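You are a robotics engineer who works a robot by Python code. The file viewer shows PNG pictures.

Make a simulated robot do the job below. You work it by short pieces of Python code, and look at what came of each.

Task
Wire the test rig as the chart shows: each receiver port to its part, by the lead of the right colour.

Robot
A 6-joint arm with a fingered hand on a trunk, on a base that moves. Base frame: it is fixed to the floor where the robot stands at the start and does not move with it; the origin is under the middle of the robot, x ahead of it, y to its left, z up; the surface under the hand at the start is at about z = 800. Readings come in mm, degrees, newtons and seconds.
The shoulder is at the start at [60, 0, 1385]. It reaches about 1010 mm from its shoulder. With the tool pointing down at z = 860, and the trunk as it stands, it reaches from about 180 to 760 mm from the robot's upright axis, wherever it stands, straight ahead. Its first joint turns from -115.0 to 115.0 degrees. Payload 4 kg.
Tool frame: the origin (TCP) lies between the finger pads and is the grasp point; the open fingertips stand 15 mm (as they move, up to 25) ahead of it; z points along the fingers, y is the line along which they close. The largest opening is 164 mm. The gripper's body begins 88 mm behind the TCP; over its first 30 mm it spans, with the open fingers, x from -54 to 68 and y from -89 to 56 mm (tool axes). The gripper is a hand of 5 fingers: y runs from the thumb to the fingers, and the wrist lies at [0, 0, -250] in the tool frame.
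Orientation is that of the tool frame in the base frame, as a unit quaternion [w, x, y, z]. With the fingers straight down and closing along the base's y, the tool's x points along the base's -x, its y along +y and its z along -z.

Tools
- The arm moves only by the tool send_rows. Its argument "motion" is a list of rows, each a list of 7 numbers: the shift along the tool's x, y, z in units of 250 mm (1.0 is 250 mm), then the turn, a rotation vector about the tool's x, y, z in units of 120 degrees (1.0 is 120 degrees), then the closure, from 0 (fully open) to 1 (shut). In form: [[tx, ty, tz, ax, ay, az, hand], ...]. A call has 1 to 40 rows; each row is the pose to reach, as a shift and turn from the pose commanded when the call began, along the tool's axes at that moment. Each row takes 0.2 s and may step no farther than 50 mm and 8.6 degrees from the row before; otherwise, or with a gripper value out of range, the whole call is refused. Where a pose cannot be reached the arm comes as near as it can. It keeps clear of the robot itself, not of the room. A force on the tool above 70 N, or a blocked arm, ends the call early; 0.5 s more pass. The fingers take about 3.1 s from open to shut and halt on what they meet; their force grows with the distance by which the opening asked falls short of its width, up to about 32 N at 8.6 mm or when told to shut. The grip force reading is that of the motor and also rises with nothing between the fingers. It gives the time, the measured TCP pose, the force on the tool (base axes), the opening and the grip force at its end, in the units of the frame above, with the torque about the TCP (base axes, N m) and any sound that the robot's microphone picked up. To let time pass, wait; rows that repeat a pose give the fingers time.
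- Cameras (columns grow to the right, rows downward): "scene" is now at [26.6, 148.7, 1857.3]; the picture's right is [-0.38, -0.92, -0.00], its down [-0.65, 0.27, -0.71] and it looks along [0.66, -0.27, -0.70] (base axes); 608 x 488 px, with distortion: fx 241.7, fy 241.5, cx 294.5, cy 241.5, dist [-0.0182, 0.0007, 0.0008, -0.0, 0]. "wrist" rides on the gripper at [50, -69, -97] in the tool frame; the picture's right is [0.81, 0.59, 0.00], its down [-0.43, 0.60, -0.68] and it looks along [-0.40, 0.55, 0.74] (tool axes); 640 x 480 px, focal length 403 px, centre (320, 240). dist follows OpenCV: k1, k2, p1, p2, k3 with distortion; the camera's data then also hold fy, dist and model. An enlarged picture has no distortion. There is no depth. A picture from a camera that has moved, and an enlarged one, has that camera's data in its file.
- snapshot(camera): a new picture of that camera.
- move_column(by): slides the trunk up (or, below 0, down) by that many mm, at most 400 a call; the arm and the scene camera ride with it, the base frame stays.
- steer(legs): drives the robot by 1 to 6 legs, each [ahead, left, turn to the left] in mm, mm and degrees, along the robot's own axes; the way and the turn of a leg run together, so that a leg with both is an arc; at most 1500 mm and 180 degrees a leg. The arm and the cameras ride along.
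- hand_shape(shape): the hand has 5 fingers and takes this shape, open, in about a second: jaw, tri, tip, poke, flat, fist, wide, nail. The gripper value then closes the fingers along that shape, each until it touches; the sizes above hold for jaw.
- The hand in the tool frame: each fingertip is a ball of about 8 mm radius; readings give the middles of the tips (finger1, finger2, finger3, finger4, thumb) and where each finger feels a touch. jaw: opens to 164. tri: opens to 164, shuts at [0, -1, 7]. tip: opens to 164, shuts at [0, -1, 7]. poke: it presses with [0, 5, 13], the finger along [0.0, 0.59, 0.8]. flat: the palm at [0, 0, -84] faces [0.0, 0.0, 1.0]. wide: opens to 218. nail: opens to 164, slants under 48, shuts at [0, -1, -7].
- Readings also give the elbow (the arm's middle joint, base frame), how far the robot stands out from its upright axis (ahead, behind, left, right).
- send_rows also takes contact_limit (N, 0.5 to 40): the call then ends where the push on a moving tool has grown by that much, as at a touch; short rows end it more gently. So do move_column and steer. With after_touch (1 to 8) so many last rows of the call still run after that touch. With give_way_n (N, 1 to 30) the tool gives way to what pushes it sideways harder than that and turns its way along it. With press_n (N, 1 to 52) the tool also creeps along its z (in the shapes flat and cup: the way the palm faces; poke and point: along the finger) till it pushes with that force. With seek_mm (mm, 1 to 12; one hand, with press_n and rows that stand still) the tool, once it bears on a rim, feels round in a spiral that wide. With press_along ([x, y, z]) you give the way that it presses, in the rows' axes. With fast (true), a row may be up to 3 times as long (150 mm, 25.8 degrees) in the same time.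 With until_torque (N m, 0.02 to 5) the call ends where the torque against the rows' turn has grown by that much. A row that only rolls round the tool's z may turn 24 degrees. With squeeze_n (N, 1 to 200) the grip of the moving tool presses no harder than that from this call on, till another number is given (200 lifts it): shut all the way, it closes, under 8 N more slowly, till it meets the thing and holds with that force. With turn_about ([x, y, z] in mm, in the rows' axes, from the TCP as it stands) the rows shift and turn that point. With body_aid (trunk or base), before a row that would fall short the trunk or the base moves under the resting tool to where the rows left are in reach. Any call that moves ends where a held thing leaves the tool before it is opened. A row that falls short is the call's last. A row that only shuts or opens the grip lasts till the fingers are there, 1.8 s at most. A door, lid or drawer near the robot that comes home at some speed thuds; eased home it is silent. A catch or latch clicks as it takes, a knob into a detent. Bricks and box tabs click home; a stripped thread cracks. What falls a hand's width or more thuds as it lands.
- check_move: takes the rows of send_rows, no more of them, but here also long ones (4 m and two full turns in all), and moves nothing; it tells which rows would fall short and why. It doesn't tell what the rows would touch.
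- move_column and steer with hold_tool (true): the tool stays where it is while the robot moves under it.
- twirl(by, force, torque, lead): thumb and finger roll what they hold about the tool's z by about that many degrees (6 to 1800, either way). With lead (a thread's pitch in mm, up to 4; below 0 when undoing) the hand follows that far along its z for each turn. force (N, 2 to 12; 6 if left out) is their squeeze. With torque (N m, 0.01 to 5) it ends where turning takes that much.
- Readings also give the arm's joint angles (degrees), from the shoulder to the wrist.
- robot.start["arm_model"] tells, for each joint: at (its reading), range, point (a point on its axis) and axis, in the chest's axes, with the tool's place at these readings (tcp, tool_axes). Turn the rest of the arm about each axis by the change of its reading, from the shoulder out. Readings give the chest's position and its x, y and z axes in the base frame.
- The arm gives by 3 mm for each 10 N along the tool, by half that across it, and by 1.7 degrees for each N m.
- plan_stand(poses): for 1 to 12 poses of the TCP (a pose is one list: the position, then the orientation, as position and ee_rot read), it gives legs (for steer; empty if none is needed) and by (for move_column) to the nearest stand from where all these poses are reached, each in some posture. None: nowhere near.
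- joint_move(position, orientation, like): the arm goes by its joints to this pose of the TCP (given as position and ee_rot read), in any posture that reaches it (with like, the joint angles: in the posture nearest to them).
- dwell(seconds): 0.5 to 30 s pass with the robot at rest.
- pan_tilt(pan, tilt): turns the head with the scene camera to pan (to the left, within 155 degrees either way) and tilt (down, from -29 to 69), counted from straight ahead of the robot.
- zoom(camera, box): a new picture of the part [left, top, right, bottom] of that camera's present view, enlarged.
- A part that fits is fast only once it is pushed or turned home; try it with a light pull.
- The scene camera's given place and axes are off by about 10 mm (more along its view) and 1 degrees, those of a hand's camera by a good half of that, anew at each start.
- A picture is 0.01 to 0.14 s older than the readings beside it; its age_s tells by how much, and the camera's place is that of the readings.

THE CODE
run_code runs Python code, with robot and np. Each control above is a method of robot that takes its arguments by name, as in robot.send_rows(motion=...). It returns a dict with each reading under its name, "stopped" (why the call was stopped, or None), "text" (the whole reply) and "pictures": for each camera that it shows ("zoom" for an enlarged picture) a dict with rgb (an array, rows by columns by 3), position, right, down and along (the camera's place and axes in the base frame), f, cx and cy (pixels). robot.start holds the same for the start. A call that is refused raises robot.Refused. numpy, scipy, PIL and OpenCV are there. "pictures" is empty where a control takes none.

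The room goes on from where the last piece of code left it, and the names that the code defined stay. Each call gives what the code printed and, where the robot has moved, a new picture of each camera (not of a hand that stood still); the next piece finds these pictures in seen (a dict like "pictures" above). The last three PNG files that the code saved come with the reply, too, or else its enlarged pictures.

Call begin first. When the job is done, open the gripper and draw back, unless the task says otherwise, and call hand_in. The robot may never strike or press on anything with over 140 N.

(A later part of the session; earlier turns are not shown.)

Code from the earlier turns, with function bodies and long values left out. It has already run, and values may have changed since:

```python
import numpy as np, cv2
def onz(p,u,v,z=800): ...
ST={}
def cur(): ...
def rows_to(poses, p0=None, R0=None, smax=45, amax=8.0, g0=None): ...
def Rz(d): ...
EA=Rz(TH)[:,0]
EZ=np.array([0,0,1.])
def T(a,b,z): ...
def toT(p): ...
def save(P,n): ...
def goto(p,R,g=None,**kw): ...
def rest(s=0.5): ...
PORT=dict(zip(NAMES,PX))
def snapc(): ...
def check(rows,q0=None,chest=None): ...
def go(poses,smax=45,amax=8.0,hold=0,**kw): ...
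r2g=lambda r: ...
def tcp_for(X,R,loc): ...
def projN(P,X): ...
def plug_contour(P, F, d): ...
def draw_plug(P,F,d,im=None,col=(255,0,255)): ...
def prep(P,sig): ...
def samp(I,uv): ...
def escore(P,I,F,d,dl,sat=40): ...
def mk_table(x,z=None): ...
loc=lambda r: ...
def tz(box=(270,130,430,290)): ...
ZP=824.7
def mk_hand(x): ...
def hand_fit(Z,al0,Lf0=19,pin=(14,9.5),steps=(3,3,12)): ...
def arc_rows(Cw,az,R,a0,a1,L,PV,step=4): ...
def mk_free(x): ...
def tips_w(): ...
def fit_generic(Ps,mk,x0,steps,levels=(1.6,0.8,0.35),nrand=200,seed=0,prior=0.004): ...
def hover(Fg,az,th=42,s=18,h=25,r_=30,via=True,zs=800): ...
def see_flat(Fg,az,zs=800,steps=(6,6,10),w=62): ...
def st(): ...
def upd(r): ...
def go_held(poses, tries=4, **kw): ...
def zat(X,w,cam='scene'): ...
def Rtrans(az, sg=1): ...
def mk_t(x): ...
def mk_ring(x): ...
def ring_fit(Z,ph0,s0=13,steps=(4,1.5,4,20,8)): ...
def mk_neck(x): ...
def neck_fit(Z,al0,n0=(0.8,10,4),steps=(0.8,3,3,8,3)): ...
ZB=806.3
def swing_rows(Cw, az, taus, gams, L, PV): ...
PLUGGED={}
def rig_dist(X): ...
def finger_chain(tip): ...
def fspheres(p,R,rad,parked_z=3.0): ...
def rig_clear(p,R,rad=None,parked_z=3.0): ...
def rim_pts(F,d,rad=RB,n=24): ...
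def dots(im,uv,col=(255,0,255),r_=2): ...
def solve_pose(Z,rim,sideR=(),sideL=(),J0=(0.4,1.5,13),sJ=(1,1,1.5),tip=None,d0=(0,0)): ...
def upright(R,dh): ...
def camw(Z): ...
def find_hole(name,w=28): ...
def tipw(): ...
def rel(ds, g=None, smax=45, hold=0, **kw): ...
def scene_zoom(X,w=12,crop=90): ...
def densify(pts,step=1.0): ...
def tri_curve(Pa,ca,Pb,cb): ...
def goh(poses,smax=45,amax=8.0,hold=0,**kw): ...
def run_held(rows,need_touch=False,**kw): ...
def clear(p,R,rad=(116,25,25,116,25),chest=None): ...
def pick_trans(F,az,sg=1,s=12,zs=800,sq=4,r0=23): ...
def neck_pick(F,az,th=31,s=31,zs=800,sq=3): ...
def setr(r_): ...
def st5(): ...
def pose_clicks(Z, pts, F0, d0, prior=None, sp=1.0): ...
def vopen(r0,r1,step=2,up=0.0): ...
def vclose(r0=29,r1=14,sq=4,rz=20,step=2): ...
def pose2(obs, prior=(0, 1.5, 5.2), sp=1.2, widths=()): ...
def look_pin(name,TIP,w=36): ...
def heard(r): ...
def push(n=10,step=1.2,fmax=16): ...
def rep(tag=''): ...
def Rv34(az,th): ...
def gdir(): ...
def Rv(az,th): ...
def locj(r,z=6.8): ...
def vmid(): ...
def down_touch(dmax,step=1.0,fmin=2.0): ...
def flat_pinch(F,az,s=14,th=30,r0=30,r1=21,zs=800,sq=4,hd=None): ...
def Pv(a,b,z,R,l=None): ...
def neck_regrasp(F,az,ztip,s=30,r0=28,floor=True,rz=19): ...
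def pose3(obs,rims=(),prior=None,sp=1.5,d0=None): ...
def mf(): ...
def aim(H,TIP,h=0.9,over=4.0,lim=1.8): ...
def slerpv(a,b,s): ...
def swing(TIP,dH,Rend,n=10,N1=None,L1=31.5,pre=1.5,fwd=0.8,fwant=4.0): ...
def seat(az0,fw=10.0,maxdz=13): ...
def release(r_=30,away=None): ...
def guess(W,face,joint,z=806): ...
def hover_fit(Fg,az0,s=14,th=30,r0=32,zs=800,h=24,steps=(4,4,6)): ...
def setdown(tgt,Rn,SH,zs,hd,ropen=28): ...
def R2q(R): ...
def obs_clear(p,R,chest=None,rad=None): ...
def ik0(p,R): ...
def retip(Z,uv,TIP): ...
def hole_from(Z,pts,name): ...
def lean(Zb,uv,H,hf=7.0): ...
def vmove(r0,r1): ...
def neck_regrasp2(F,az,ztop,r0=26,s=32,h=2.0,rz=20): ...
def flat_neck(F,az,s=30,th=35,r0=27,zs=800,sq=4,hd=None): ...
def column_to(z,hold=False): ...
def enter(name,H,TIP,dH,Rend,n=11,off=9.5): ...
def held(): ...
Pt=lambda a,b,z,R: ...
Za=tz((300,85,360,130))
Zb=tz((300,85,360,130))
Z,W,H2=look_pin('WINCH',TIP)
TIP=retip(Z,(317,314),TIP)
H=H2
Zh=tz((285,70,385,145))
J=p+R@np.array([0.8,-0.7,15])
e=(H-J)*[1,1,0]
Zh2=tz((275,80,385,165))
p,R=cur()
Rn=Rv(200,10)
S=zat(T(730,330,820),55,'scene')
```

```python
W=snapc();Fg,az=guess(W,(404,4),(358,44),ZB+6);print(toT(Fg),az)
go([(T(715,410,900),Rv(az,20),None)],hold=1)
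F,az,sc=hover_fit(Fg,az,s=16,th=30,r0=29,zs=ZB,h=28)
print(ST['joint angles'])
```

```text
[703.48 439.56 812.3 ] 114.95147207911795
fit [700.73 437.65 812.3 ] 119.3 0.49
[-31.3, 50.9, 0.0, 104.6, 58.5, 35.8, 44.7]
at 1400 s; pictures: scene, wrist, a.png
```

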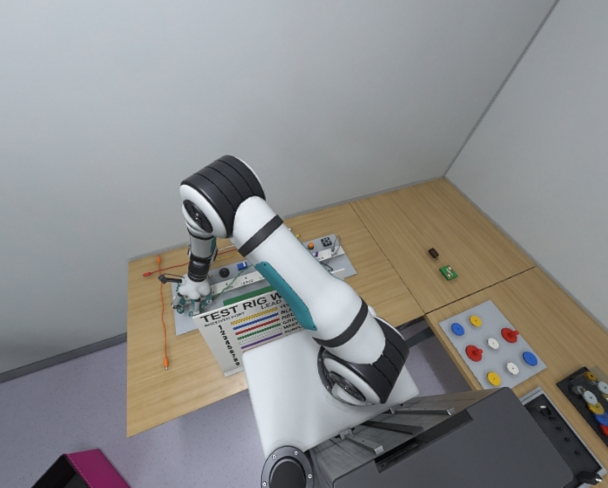

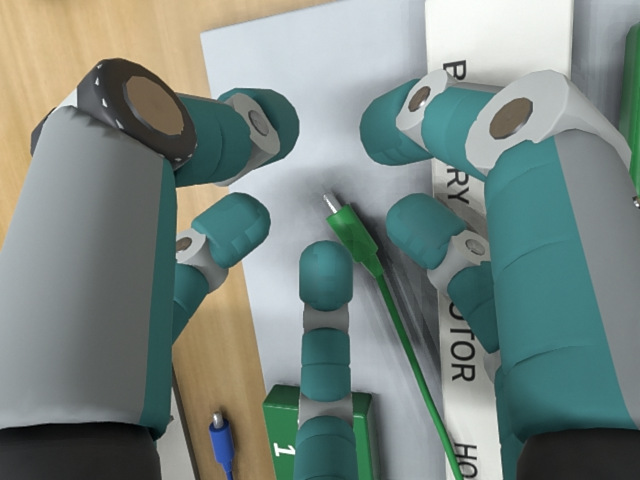

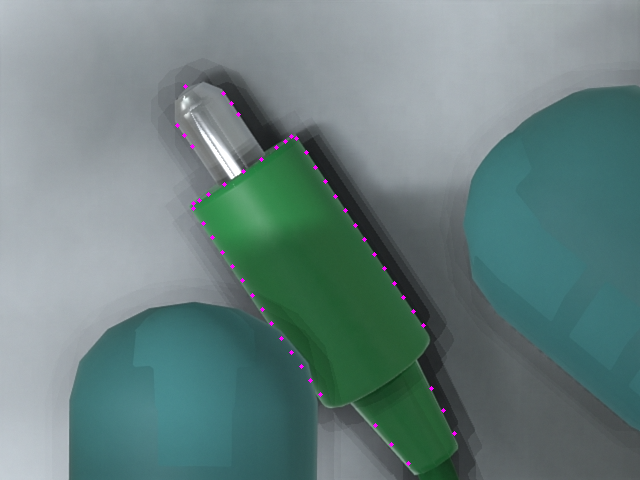

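```python
Rp=Rv(az,30);X=F-Rz(az)@EA*16;X[2]=ZB+8;setr(29)
c_=rig_clear(tcp_for(X,Rp,locj(29))+[0,0,1],Rp);print(c_)
if c_.min()>-0.5:
    flat_pinch(F,az,s=16,th=30,r0=29,zs=ZB)
    rel([EZ*5,EZ*20],smax=5,hold=2);st5();print(held())
    Zp=tz((230,130,450,295));save(Zp,'a.png')
```

```text
[13.57 -7.29  1.26 17.47 27.49]
at 1400 s; pictures: none, as the robot has not moved
```

```python
for hd in (119,110,100,130):
  for th in (30,22):
    for r0 in (29,25,22):
        Rp=Rv(hd,th);setr(r0)
        for s in (16,12):
            X=F-Rz(az)@EA*s;X[2]=ZB+8
            print(hd,th,r0,s,rig_clear(tcp_for(X,Rp,locj(r0))+[0,0,1],Rp).round(1))
setr(29)
```

```text
119 30 29 16 [13.4 -7.3  1.3 17.5 27.5]
119 30 29 12 [14.7 -5.3  1.3 17.5 27.5]
119 30 25 16 [12.7 -5.2  1.3 15.2 23.9]
119 30 25 12 [14.1 -5.2  1.3 15.2 23.9]
119 30 22 16 [12.4 -5.4  1.3 13.6 21.2]
119 30 22 12 [13.6 -5.3  1.3 13.6 21.2]
119 22 29 16 [11.7 -6.8  1.3 13.4 20.9]
119 22 29 12 [13.3 -4.8  1.3 13.4 20.9]
119 22 25 16 [11.7 -4.7  1.3 11.7 18.2]
119 22 25 12 [11.7 -2.8  1.3 11.7 18.2]
119 22 22 16 [10.5 -3.2  1.3 10.5 16.2]
119 22 22 12 [10.5 -1.5  1.3 10.5 16.2]
110 30 29 16 [ 9.3 -6.3  1.3 17.5 27.5]
110 30 29 12 [10.8 -4.8  1.3 17.5 27.5]
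110 30 25 16 [ 9.3 -5.2  1.3 15.2 23.9]
110 30 25 12 [10.4 -4.6  1.3 15.2 23.9]
110 30 22 16 [ 9.  -5.2  1.3 13.6 21.2]
110 30 22 12 [10.3 -4.1  1.3 13.6 21.2]
110 22 29 16 [ 7.3 -5.9  1.3 13.4 20.9]
110 22 29 12 [ 8.5 -4.   1.3 13.4 20.9]
110 22 25 16 [ 7.3 -3.7  1.3 11.7 18.2]
110 22 25 12 [ 8.7 -1.8  1.3 11.7 18.2]
110 22 22 16 [ 7.6 -2.1  1.3 10.5 16.2]
110 22 22 12 [ 9.1 -0.7  1.3 10.5 16.2]
100 30 29 16 [ 5.6 -4.5  1.3 17.5 27.5]
100 30 29 12 [ 6.6 -3.4  1.3 17.5 27.5]
100 30 25 16 [ 5.7 -3.8  1.3 15.2 23.9]
100 30 25 12 [ 7.1 -2.3  1.3 15.2 23.9]
100 30 22 16 [ 6.4 -3.   1.3 13.6 21.2]
100 30 22 12 [ 7.3 -1.3  1.3 13.6 21.2]
100 22 29 16 [ 2.6 -4.1  1.3 13.4 20.9]
100 22 29 12 [ 4.  -2.1  1.3 13.4 20.9]
100 22 25 16 [ 3.8 -1.8  1.3 11.7 18.2]
100 22 25 12 [ 5.   0.2  1.3 11.7 18.2]
100 22 22 16 [ 4.1 -0.1  1.3 10.5 16.2]
100 22 22 12 [ 5.3  1.2  1.3 10.5 16.2]
130 30 29 16 [17.5 -7.4  1.3 17.5 27.5]
130 30 29 12 [17.5 -5.4  1.3 17.5 27.5]
130 30 25 16 [15.2 -5.6  1.3 15.2 23.9]
130 30 25 12 [15.2 -5.2  1.3 15.2 23.9]
130 30 22 16 [13.6 -5.4  1.3 13.6 21.2]
130 30 22 12 [13.6 -5.4  1.3 13.6 21.2]
130 22 29 16 [13.4 -6.7  1.3 13.4 20.9]
130 22 29 12 [13.4 -4.8  1.3 13.4 20.9]
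130 22 25 16 [11.7 -4.9  1.3 11.7 18.2]
130 22 25 12 [11.7 -3.   1.3 11.7 18.2]
130 22 22 16 [10.5 -3.6  1.3 10.5 16.2]
130 22 22 12 [10.5 -1.7  1.3 10.5 16.2]
at 1400 s; pictures: none, as the robot has not moved
```

```python
Rp=Rv(100,22);r0=25;setr(r0);X=F-Rz(az)@EA*11-EA*1.5;X[2]=ZB+8
pp=tcp_for(X,Rp,locj(r0));print(rig_clear(pp+[0,0,1],Rp))
go([(pp+[0,0,22],Rp,r2g(r0))],hold=2);goto(pp+[0,0,7],Rp);print(vmid(),toT(X))
rel([-EZ*3],hold=1);down_touch(9,1.0,1.2)
rel([EZ*1.0-EA*3,EZ*1.0-EA*22],smax=3,hold=1);st5()
rel([EA*3,EA*3+EZ*25],smax=8,hold=2);rest()
F,az,sc,im=see_flat(F-EA*18,az,zs=ZB,steps=(8,6,15),w=80);print(toT(F),az,sc);save(im,'a.png')
```

```text
[ 6.1   1.28  1.28 11.75 18.22]
[704.27 427.71 822.54] [704.61 428.06 814.3 ]
down 3.0 [703.62 427.58 815.94]
r [25.4 24.8 24.2 25.4 25.5] z [6.8 6.3 5.9 5.9 6.8] touch [None, [34.3, 37.5, -10.5], None, None, None] F [-0.8, -0.3, 1.3] ff 0.0
r [25.4 24.8 24.2 25.4 25.5] z [6.8 6.3 5.9 5.9 6.8] touch None F [-0.5, 0.2, 0.5] ff 0.1
[679.78 436.55 812.3 ] 114.33425750491446 0.36532875046427044
at 1409 s; pictures: scene, wrist, a.png
```

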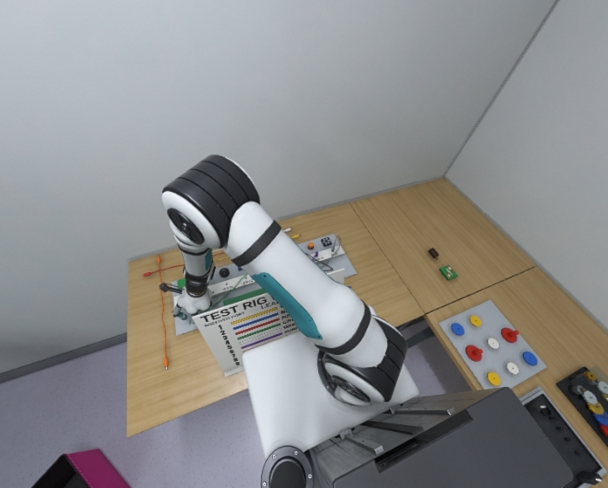

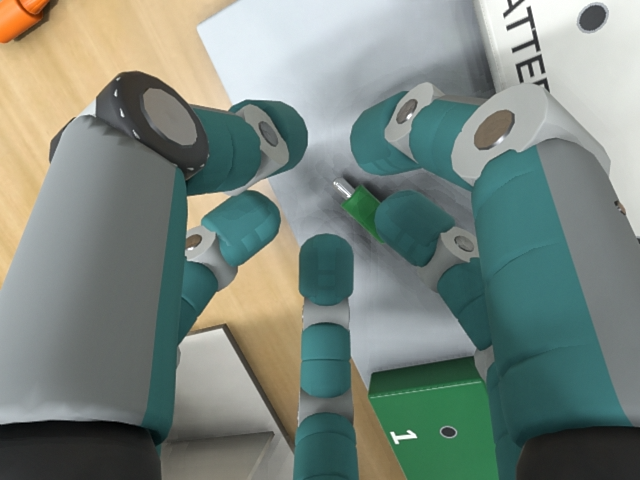

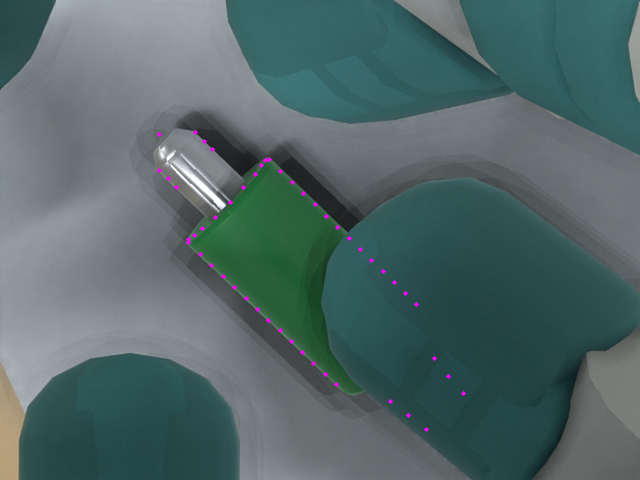

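```python
Rp=Rv(az,30);X=F-Rz(az)@EA*16;X[2]=ZB+8;setr(29)
c_=rig_clear(tcp_for(X,Rp,locj(29))+[0,0,1],Rp);print(c_)
if c_.min()>0:
    go([(tcp_for(X+EZ*28,Rp,locj(29)),Rp,r2g(29))],hold=1)
    flat_pinch(F,az,s=16,th=30,r0=29,zs=ZB)
    rel([EZ*5,EZ*20],smax=5,hold=2);st5();print(held())
    Zp=tz((230,130,450,295));save(Zp,'a.png')
```

```text
[17.47  1.26  1.26 17.47 27.49]
rig [17.47  1.26  1.26 17.47 27.49]
err [-0.32  0.89]
down 4.0 [687.96 422.79 815.84]
r [28.  28.  27.5 29.5 29.2] z [7.4 5.3 5.6 5.8 6.8] touch [None, [11.7, 24.3, 15.0], [-11.9, 24.5, 15.4], None, None] F [0.6, -1.3, 3.1] ff 0.0
None
r [11.8 14.7 16.  12.2 13.3] z [3.6 6.5 5.1 4.5 5.6] touch [None, [6.6, 10.9, 7.9], [-6.4, 10.0, 7.3], None, None] F [-0.9, 0.7, 0.1] ff 3.6
r [11.8 14.7 16.  12.2 13.3] z [3.6 6.5 5.1 4.5 5.6] touch [None, [7.2, 10.7, 7.2], [-7.1, 10.0, 7.3], None, None] F [-0.15, -0.15, 0.18] ff 4.0
True
at 1425 s; pictures: scene, wrist, a.png
```

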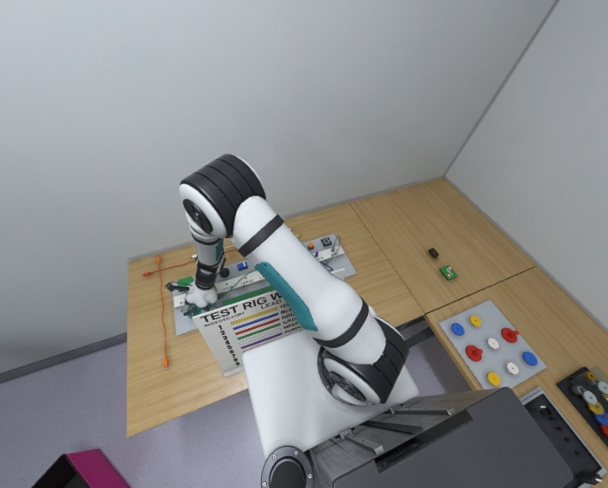

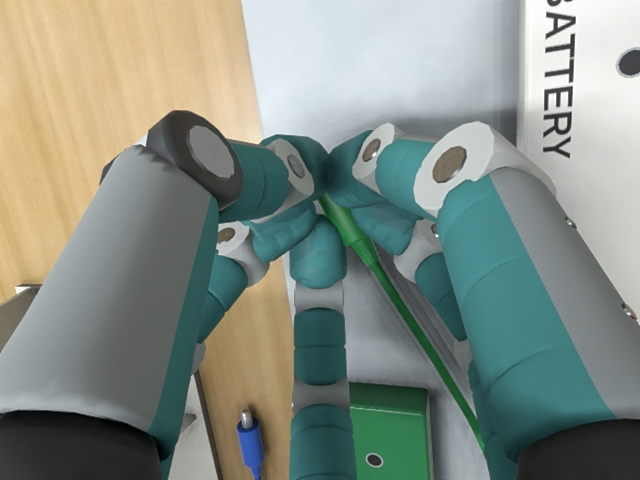

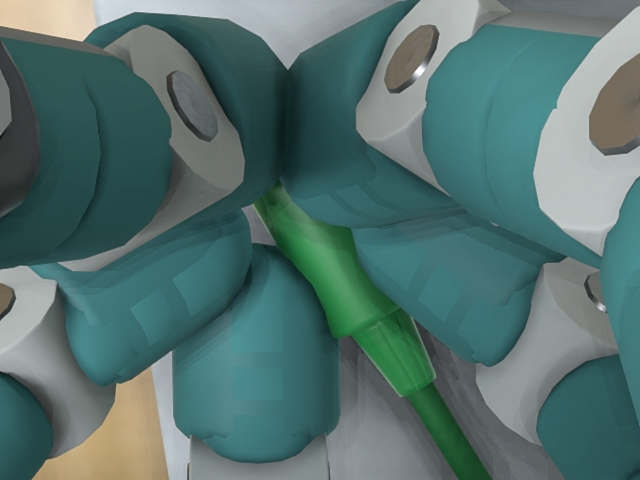

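```python
LJ=locj(16,5.5);setr(15)
goh([Pv(700,405,885,Rv(118,25)),Pv(800,340,910,Rv(140,15)),Pv(915,255,900,Rv(178,3)),Pv(830,245,880,Rv(180,15)),Pv(730,243,866,Rv(180,30))],smax=22,amax=5,hold=2);rest();st5()
Zp=tz((230,130,450,295));save(Zp,'a.png')
S=zat(T(790,180,840),50,'scene');save(S,'b.png')
```

```text
r [11.8 14.7 15.2 12.2 13.3] z [3.6 6.5 6.7 4.5 5.6] touch [None, [6.7, 10.4, 7.1], [-7.2, 10.4, 7.3], None, None] F [0.15, 0.48, -0.19] ff 4.2
at 1433 s; pictures: scene, wrist, a.png, b.png
```

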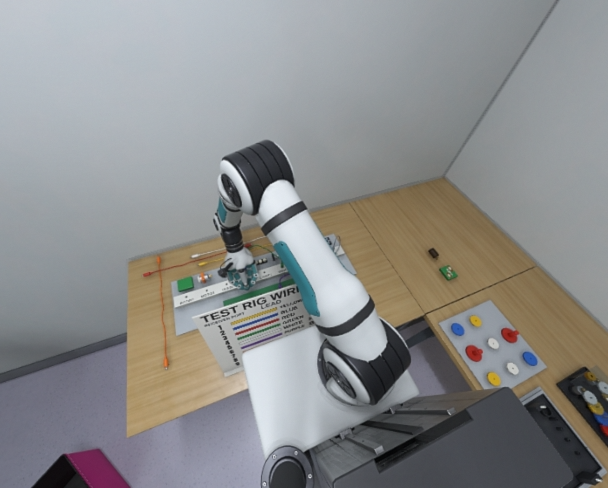

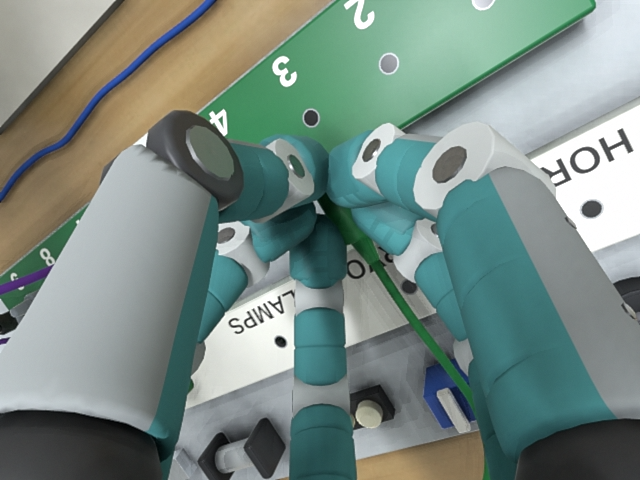

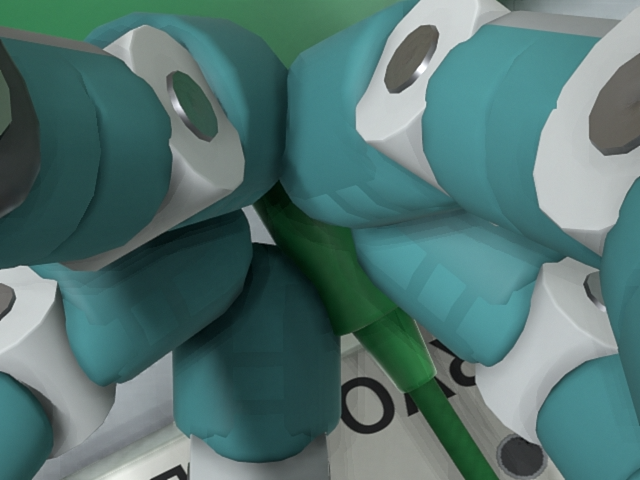

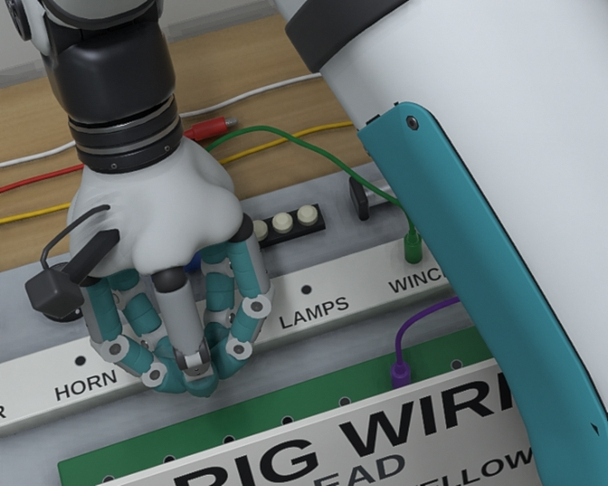

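```python
Fh,dh,e=pose_clicks(Zp,[(-24,(366,312)),(-34,(418,382))],[0,0,12],-gdir()*0.87+[0,0,.5],prior=locj(15,6.8),sp=0.7);SH=Fh-24*dh;print(Fh,dh,e,SH)
Rn=Rv(180,30);print(toT(Rn@dh))
F,az,sc=setdown(T(711.2,255,ZP+6),Rn,SH,ZP,180,28)
```

```text
[-3.58 -0.7  18.37] [-0.19 -0.72  0.66] 0.24742692945168346 [ 1.02 16.67  2.47]
[-0.96 -0.19 -0.21]
down 3.0 [702.63 253.23 833.07]
r [11.8 14.7 15.2 11.8 13.3] z [3.6 6.5 6.  4.6 5.6] touch [None, [6.7, 8.9, 7.3], [-6.8, 8.7, 6.8], None, None] F [0.5, -0.8, 2.8] ff 3.7
None
r [28.5 28.4 27.3 28.4 28.1] z [6.9 6.5 7.3 6.6 6.9] touch None F [-0.26, 0.03, 0.01] ff 0.2
fit [689.09 251.11 830.7 ] 192.5 0.52 [705.34 255.   832.5 ]
at 1443 s; pictures: scene, wrist, a.png
```

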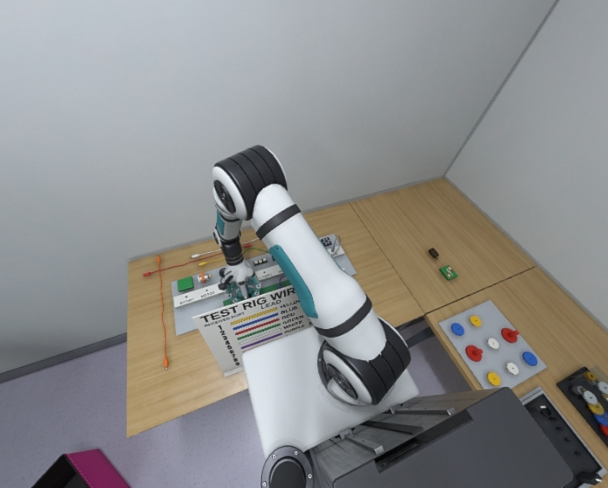

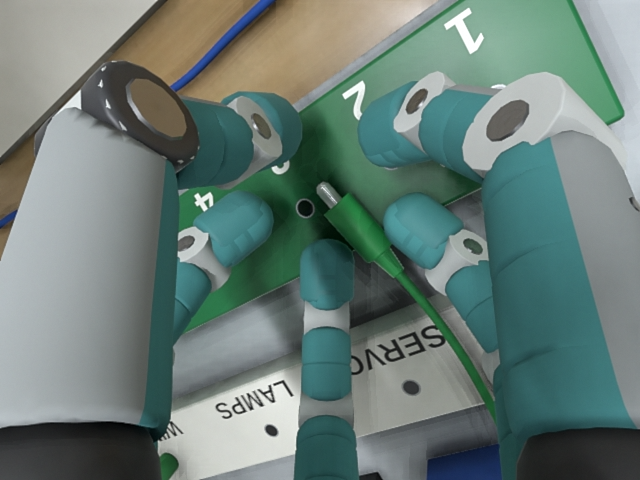

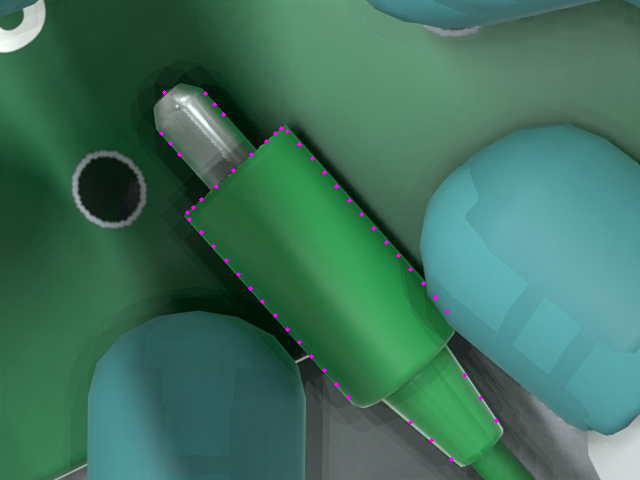

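```python
im=neck_regrasp(F,az,ZP+1.5,s=30,r0=28,floor=False,rz=20);save(im,'a.png')
Z=tz((220,100,440,290));save(Z,'b.png');print(vmid())
```

```text
at [716.99 256.21 826.54] want [718.38 257.61 830.7 ]
None
r [10.6 14.8 13.9 13.2 13.6] z [3.8 5.7 6.4 5.  6. ] touch [None, [5.3, 9.1, 5.2], [-3.9, 6.3, 6.1], [-8.6, -6.6, 10.6], [-2.8, -13.6, 13.1]] F [-1.1, -0.7, 3.6] ff 4.4
[717.85 256.65 831.74]
at 1447 s; pictures: scene, wrist, a.png, b.png
```

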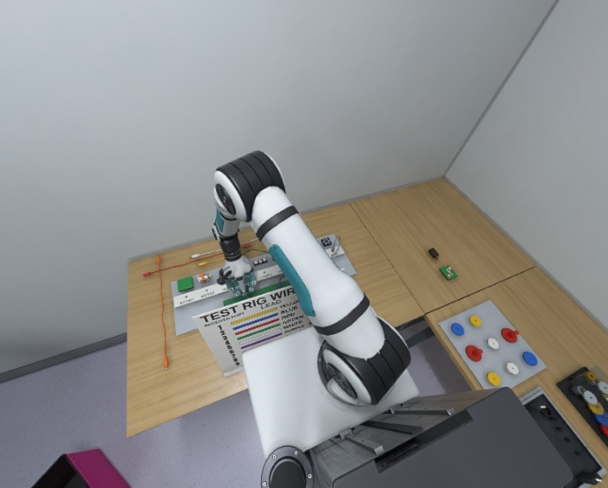

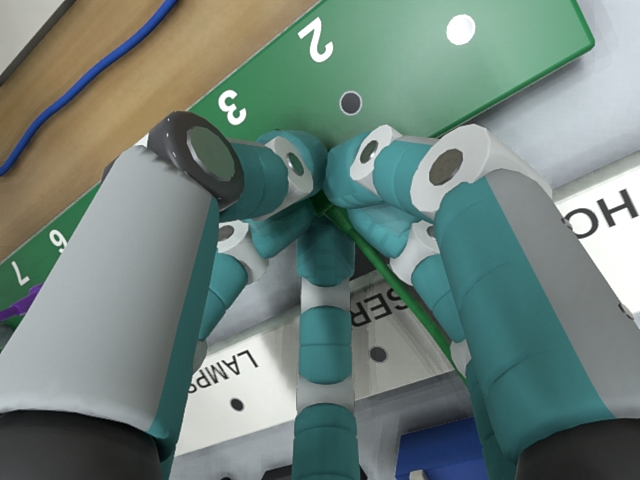

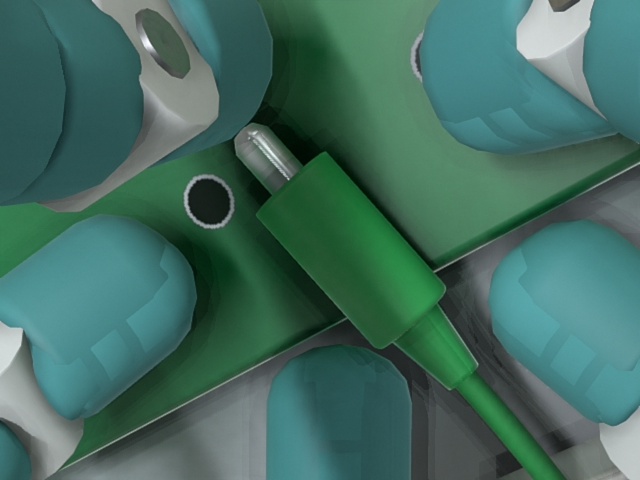

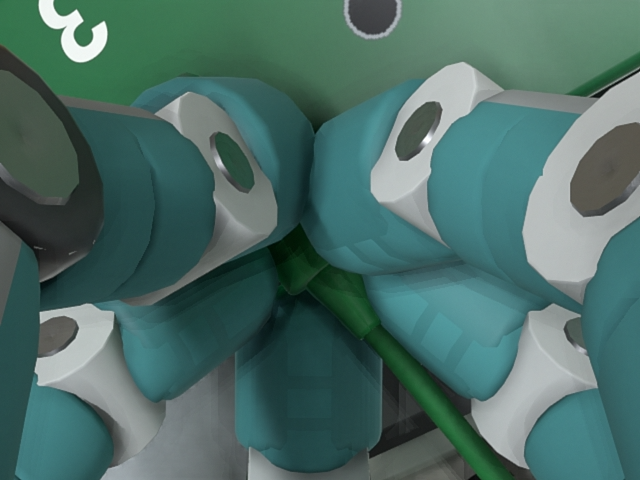

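```python
rel([EZ*4,EZ*10,EZ*25],smax=3,hold=2);rest();st5()
Z=tz((220,100,440,290));save(Z,'a.png')
p,R=cur();S=zat(p,20,'scene');save(S,'b.png')
```

```text
r [10.  14.8 13.9 11.6 13. ] z [5.  5.7 6.4 6.2 6.1] touch [None, [6.8, 8.9, 4.4], [-3.7, 7.5, 5.8], [-6.0, -3.0, 7.6], None] F [0.0, -0.04, -0.52] ff 3.5
at 1450 s; pictures: scene, wrist, a.png, b.png
```

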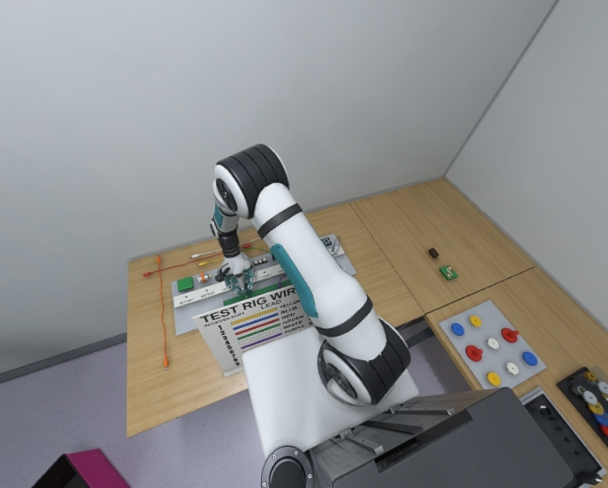

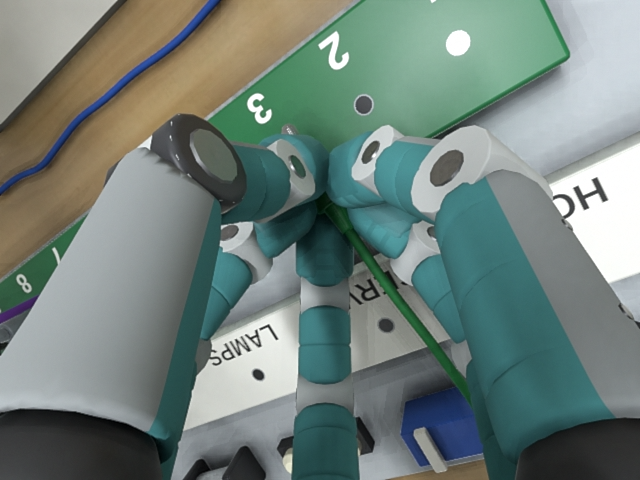

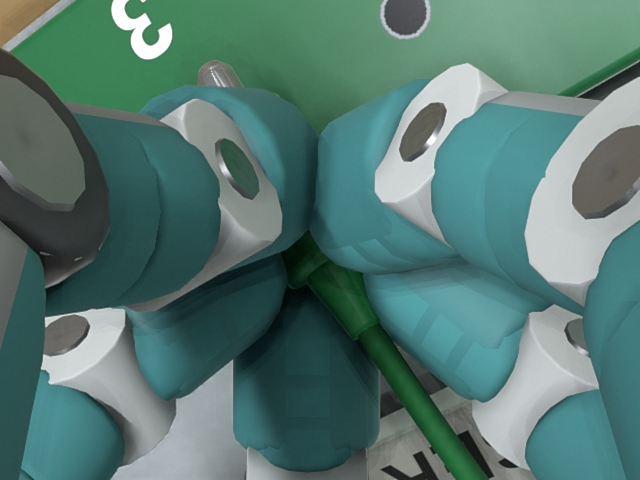

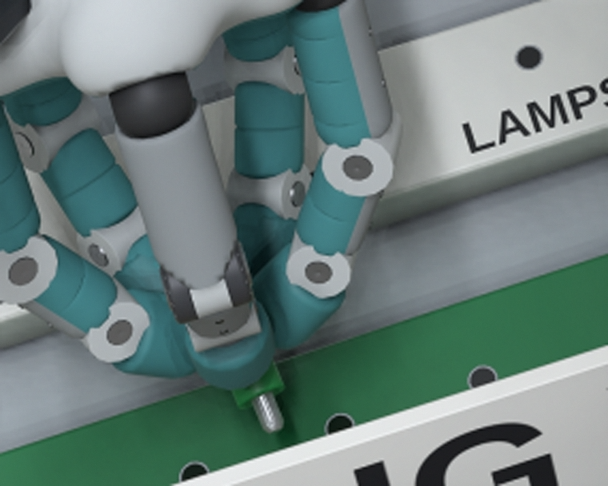

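```python
LJ=locj(10,5.5)
goh([Pv(720,240,885,Rv(180,15)),Pv(712,208,888,Rv(180,-14))],smax=10,amax=3,hold=2);rest();st5()
Za=tz((250,100,350,175));Zb=tz((280,175,380,250));save(Za,'a.png');save(Zb,'b.png');print(ST['joint angles'])
```

```text
Traceback (most recent call last):
  File "code249", line 2, in <module>
    goh([Pv(720,240,885,Rv(180,15)),Pv(712,208,888,Rv(180,-14))],smax=10,amax=3,hold=2);rest();st5()
    ~~~^^^^^^^^^^^^^^^^^^^^^^^^^^^^^^^^^^^^^^^^^^^^^^^^^^^^^^^^^^^^^^^^^^^^^^^^^^^^^^^^
  File "code95", line 4, in goh
    rows=rows_to(poses,smax=smax,amax=amax);return run_held(rows+[rows[-1]]*hold,**kw)
                                                   ~~~~~~~~^^^^^^^^^^^^^^^^^^^^^^^^^^^
  File "code95", line 8, in run_held
    try: r=run_rows(rows,quiet=True,**kw);msg=r['stopped']
           ~~~~~~~~^^^^^^^^^^^^^^^^^^^^^^
  File "code21", line 25, in run_rows
    if not c['ok'] and not force: raise Halt(str(c))
                                  ^^^^^^^^^^^^^^^^^^
Halt: {'ok': False, 'margin': np.float64(9.5), 'step': np.float64(48.3), 'clear': np.float64(36.2), 'q': array([-23.75,  30.24,   0.  , 137.54, -97.83,   5.61, 121.03])}
at 1450 s; pictures: none, as the robot has not moved
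```

```python
P_=[Pv(720,240,885,Rv(165,15)),Pv(710,196,888,Rv(158,-14))]
print(check(rows_to(P_,smax=10,amax=2)))
goh(P_,smax=10,amax=2,hold=2);rest();st5()
Za=tz((250,100,350,175));Zb=tz((280,175,380,250));save(Za,'a.png');save(Zb,'b.png');print(ST['joint angles'])
```

```text
{'ok': True, 'margin': np.float64(10.9), 'step': np.float64(15.6), 'clear': np.float64(38.7), 'q': array([-25.69,  30.77,   0.  , 136.11, -71.55,  10.83, 118.11])}
r [10.  14.8 13.  11.6 13. ] z [5.  5.7 6.  6.2 6.1] touch [None, [4.6, 8.7, 4.5], [-3.3, 6.2, 6.1], [-7.1, -2.8, 7.5], None] F [-0.04, -0.38, -0.15] ff 3.2
[-25.9, 31.0, 0.0, 135.9, -69.8, 10.9, 116.6]
at 1456 s; pictures: scene, wrist, a.png, b.png
```

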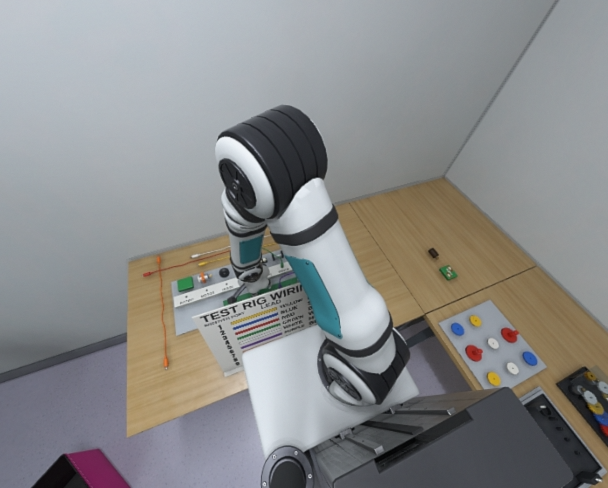

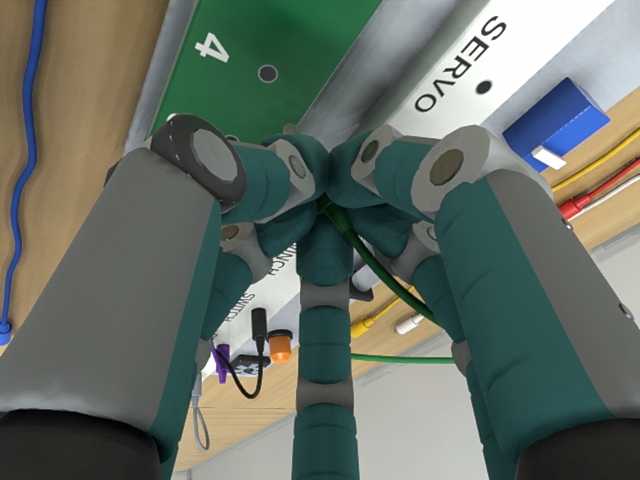

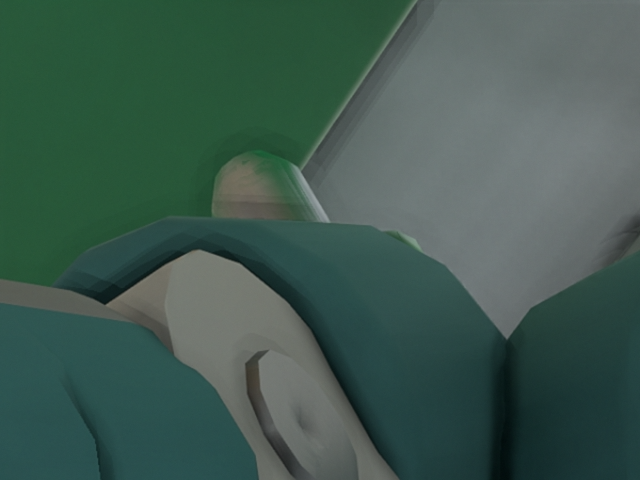

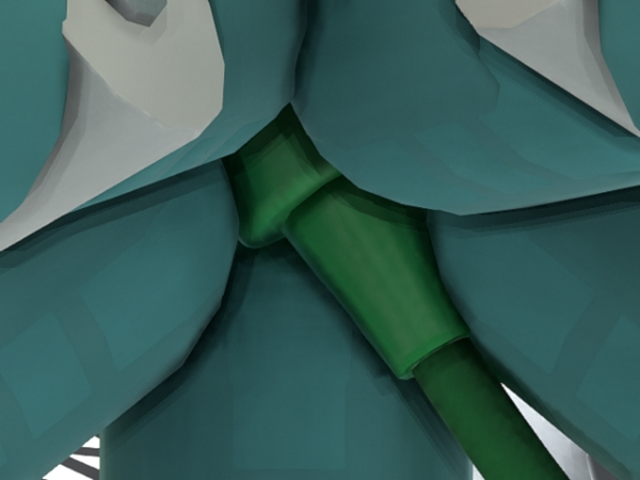

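```python
F,d=pose3([(Za,6.9,(259,197)),(Zb,-34,(437,358))],prior=gdir()*8+[0,0,5.5])
TIP=F+6.9*d;dH=d
p,R=cur();print(toT(R@d),toT(p+R@TIP))
H,im=find_hole('4' if '4' in PORT else 4);print(PORT.keys())
```

```text
F [ -2.29 -12.19  25.41] d [-0.09 -0.71  0.7 ] tilt 45.8 tip [ -2.92 -17.1   30.22] J [ 0.8  12.    1.73] res 0.14
[-0.52  0.11 -0.85] [690.57 201.21 856.88]
hole 4 [-0.11  0.13  3.25] 0.61
dict_keys(['1', '2', '3', '4', '5', '6', '7', '8', '9', 'BATTERY', 'MOTOR', 'HORN', 'SERVO', 'LAMPS', 'WINCH', 'SWITCH', 'BEACON', 'FAN'])
at 1456 s; pictures: 1627_zoom.png
```

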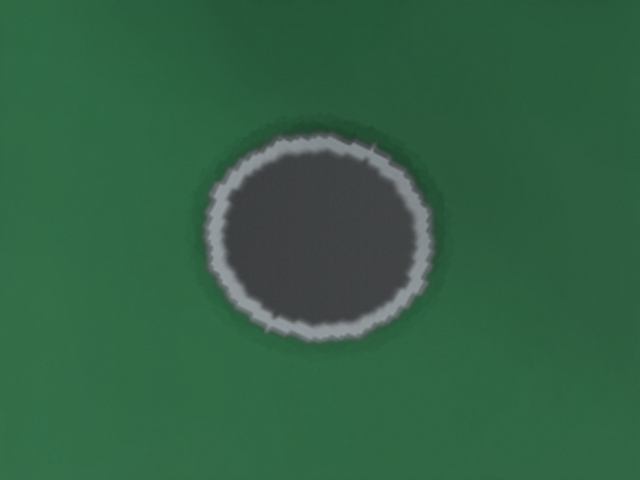

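```python
p,R=cur();t=H+EZ*10-(p+R@TIP);rel([t],smax=5,hold=2);rest()
Z,W,H2=look_pin('4',TIP);print(toT(H2-H))
```

```text
hole [ 0.55 -0.33] 0.62 tip px [315.47 309.38]
[ 0.66 -0.46  0.  ]
at 1458 s; pictures: scene, wrist, a.png
```

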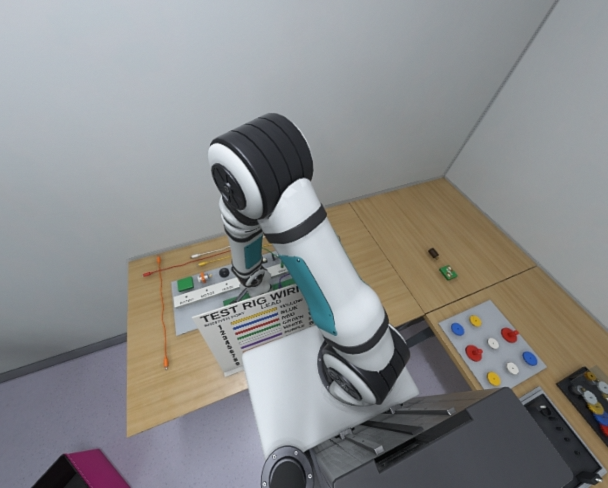

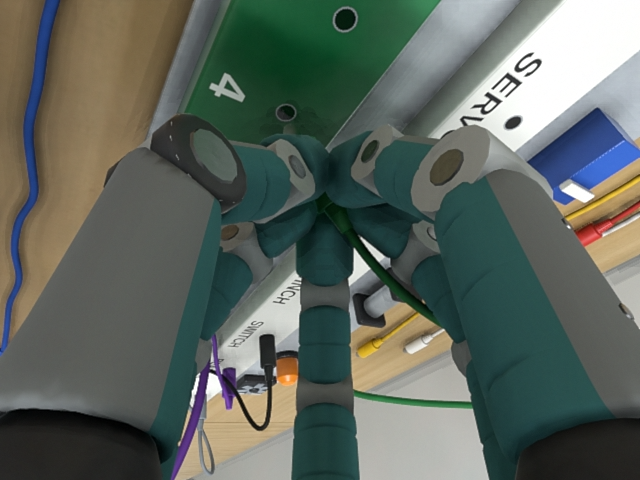

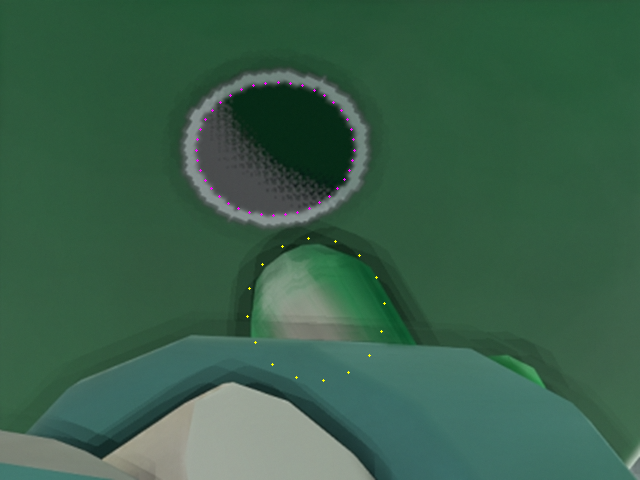

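```python
H=H2;TIP=retip(Z,(317,310),TIP)
Zh,Zb=enter('4',H,TIP,dH,Rv(158,-6),n=11,off=7)
```

```text
t [ -0.75  -0.93 -10.61] los 39.0
stop: stopped in row 3: the held thing left the tool; the commanded pose is 
along 0.8 [ 1.58 -0.65  2.53]
hole [ 2.15 -0.43] 0.47 tip px [317. 310.]
L0 35.5 N0 [0.34 8.19 5.5 ]
1 [ 1.5 -0.3  1.1] 0.8 [] 
2 [ 1.6 -0.4  2. ] 1.4 [] stopped in row 2: the held thing left th
3 [ 1.4 -0.4  2.6] 1.8 [] 
4 [ 1.8 -0.7  2.7] 2.2 [] 
5 [ 2.1 -0.3  3.6] 2.3 [] 
6 [ 1.8 -0.4  4.1] 2.3 [] 
7 [ 0.8 -0.9  3.6] 2.4 [] 
8 [0.1 0.6 3.6] 2.5 [] 
9 [ 1.3 -0.1  3.3] 2.7 [] 
10 [ 0.4 -0.3  3.4] 2.9 [] 
11 [ 1.6 -0.6  2.8] 3.2 [] 
r [ 9.2 11.5 12.6 10.8 10.7] z [3.1 4.5 6.2 4.5 6.3] touch [None, [4.7, 4.9, 9.0], [-6.2, 5.1, 9.0], None, None] F [1.3, -1.1, 2.8] ff 3.8
at 1471 s; pictures: scene, wrist, a.png, b.png, c.png
```

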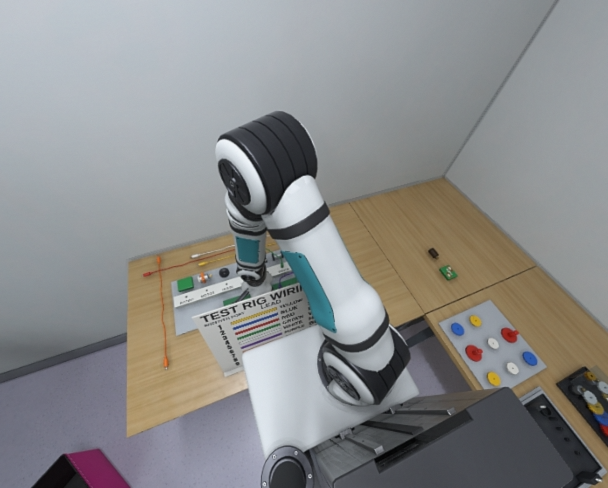

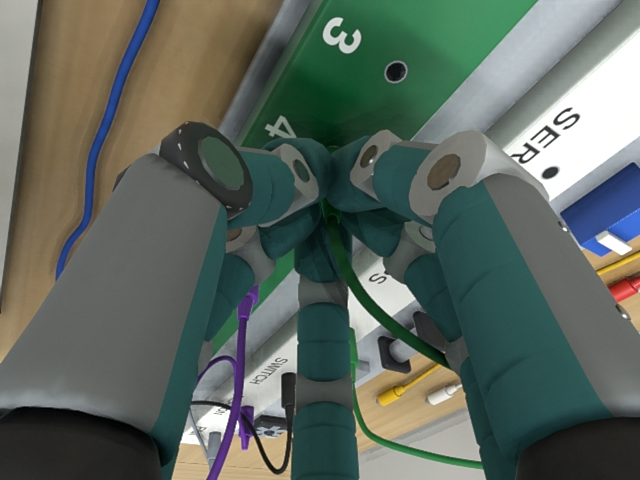

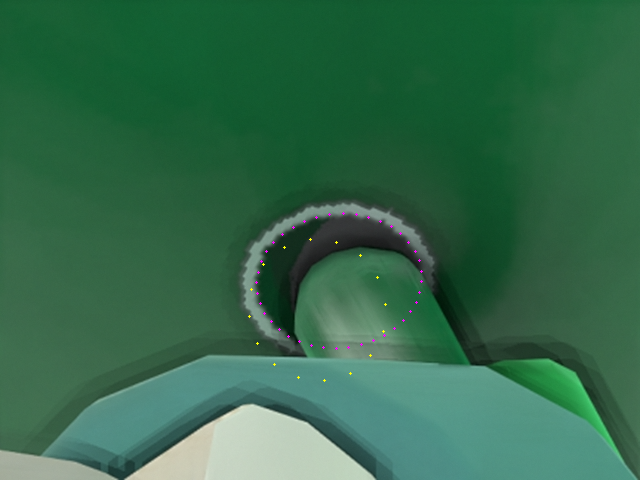

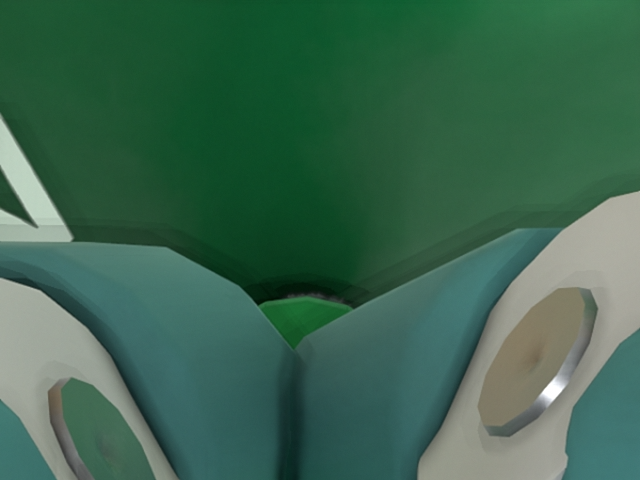

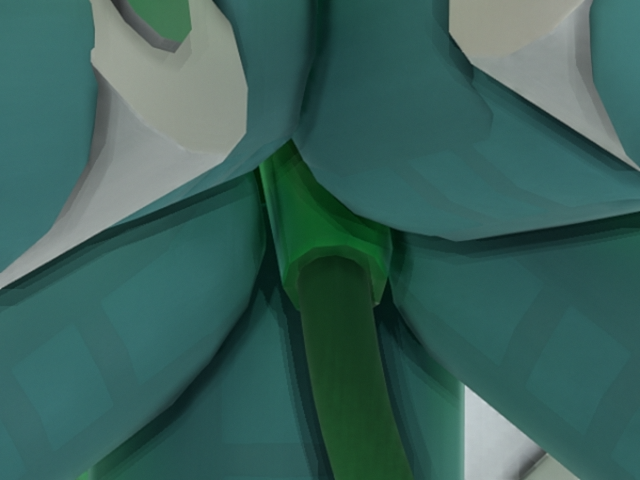

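```python
W=camw(Zh);print(projN(W,H))
Hh=onz(W,305,296+52,ZP);print(toT(Hh-H))
e=lean(Zb,(336,290),(Hh+H)/2);rel([-e*0.78-EZ],smax=2,hold=2)
ok=seat(160,fw=10,maxdz=18);st5()
Zh=tz((285,100,385,175));save(Zh,'a.png')
```

```text
[297.23 346.98]
[0.4  0.2  0.01]
joint off [-5.6   2.67  0.  ] deg 8.2
(0, 0) 2.8 [1.1 0.3 9.2] False
stop: stopped in row 2: the held thing left the tool; the commanded pose is 
stop: stopped in row 2: the held thing left the tool; the commanded pose is 
(1.6, 160) 8.1 [ 0.  -0.1  0.6] True
seated [ 1.  -0.2 12.7] [682.04 200.09 850.74]
r [ 8.6 10.3 10.9  9.4 10.7] z [5.4 5.5 6.2 5.6 6.3] touch [[4.8, -1.9, 6.3], [3.7, 4.5, 7.0], [-4.1, 4.5, 8.1], None, None] F [0.9, -0.5, 12.7] ff 3.9
at 1481 s; pictures: scene, wrist, a.png
```

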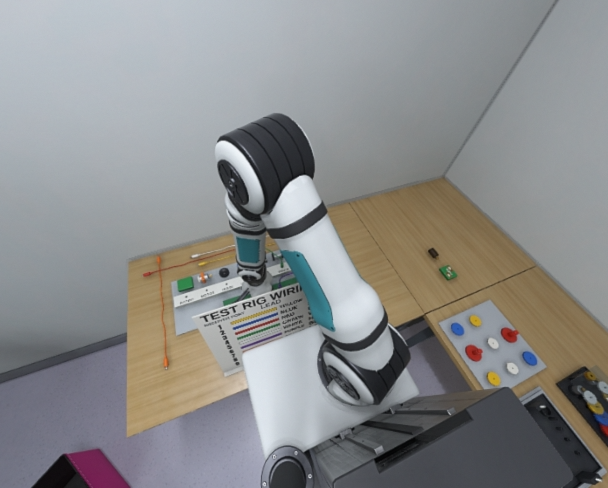

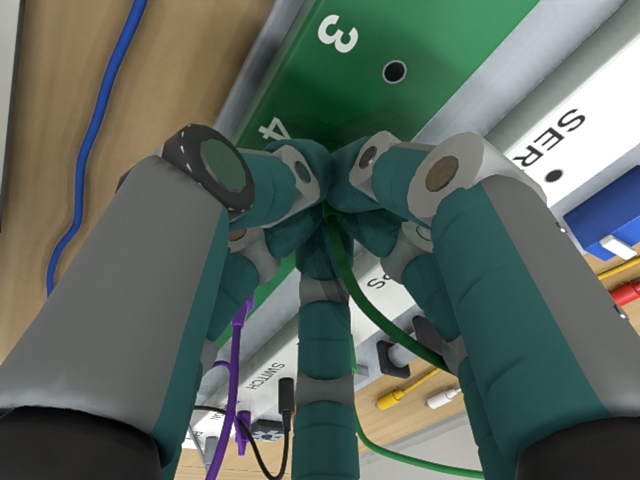

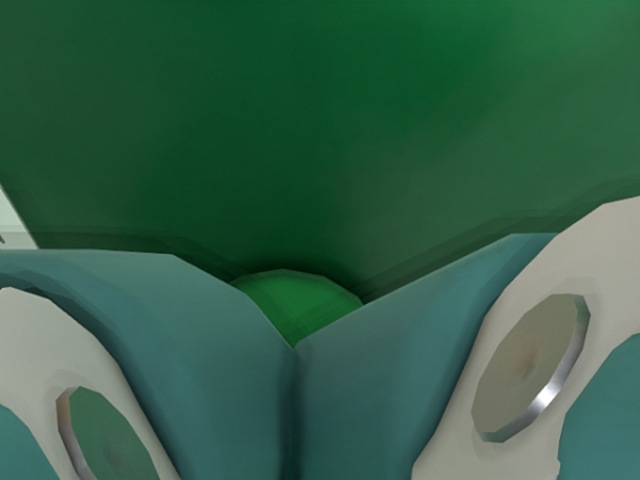

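```python
PLUGGED['4']='green';rel([EZ*3]);release(26)
p,R=cur();print(toT(p))
go([(T(720,330,1020),Rv(158,0),None),(T(760,520,1020),Rv(170,10),r2g(33))],hold=2);setr(33);rest()
S=zat(T(770,180,840),60,'scene');save(S,'a.png')
S=zat(T(800,560,800),70,'scene');save(S,'b.png')
```

```text
r [26.8 26.  26.4 27.2 26.2] z [6.7 5.6 7.3 6.1 7.3] touch None F [0.17, -0.19, 0.18] ff 0.1
r [26.8 26.  26.4 27.2 26.2] z [6.7 5.6 7.3 6.1 7.3] touch None F [0.08, 0.34, -0.14] ff 0.1
[662.64 207.93 988.1 ]
at 1490 s; pictures: scene, wrist, a.png, b.png
```

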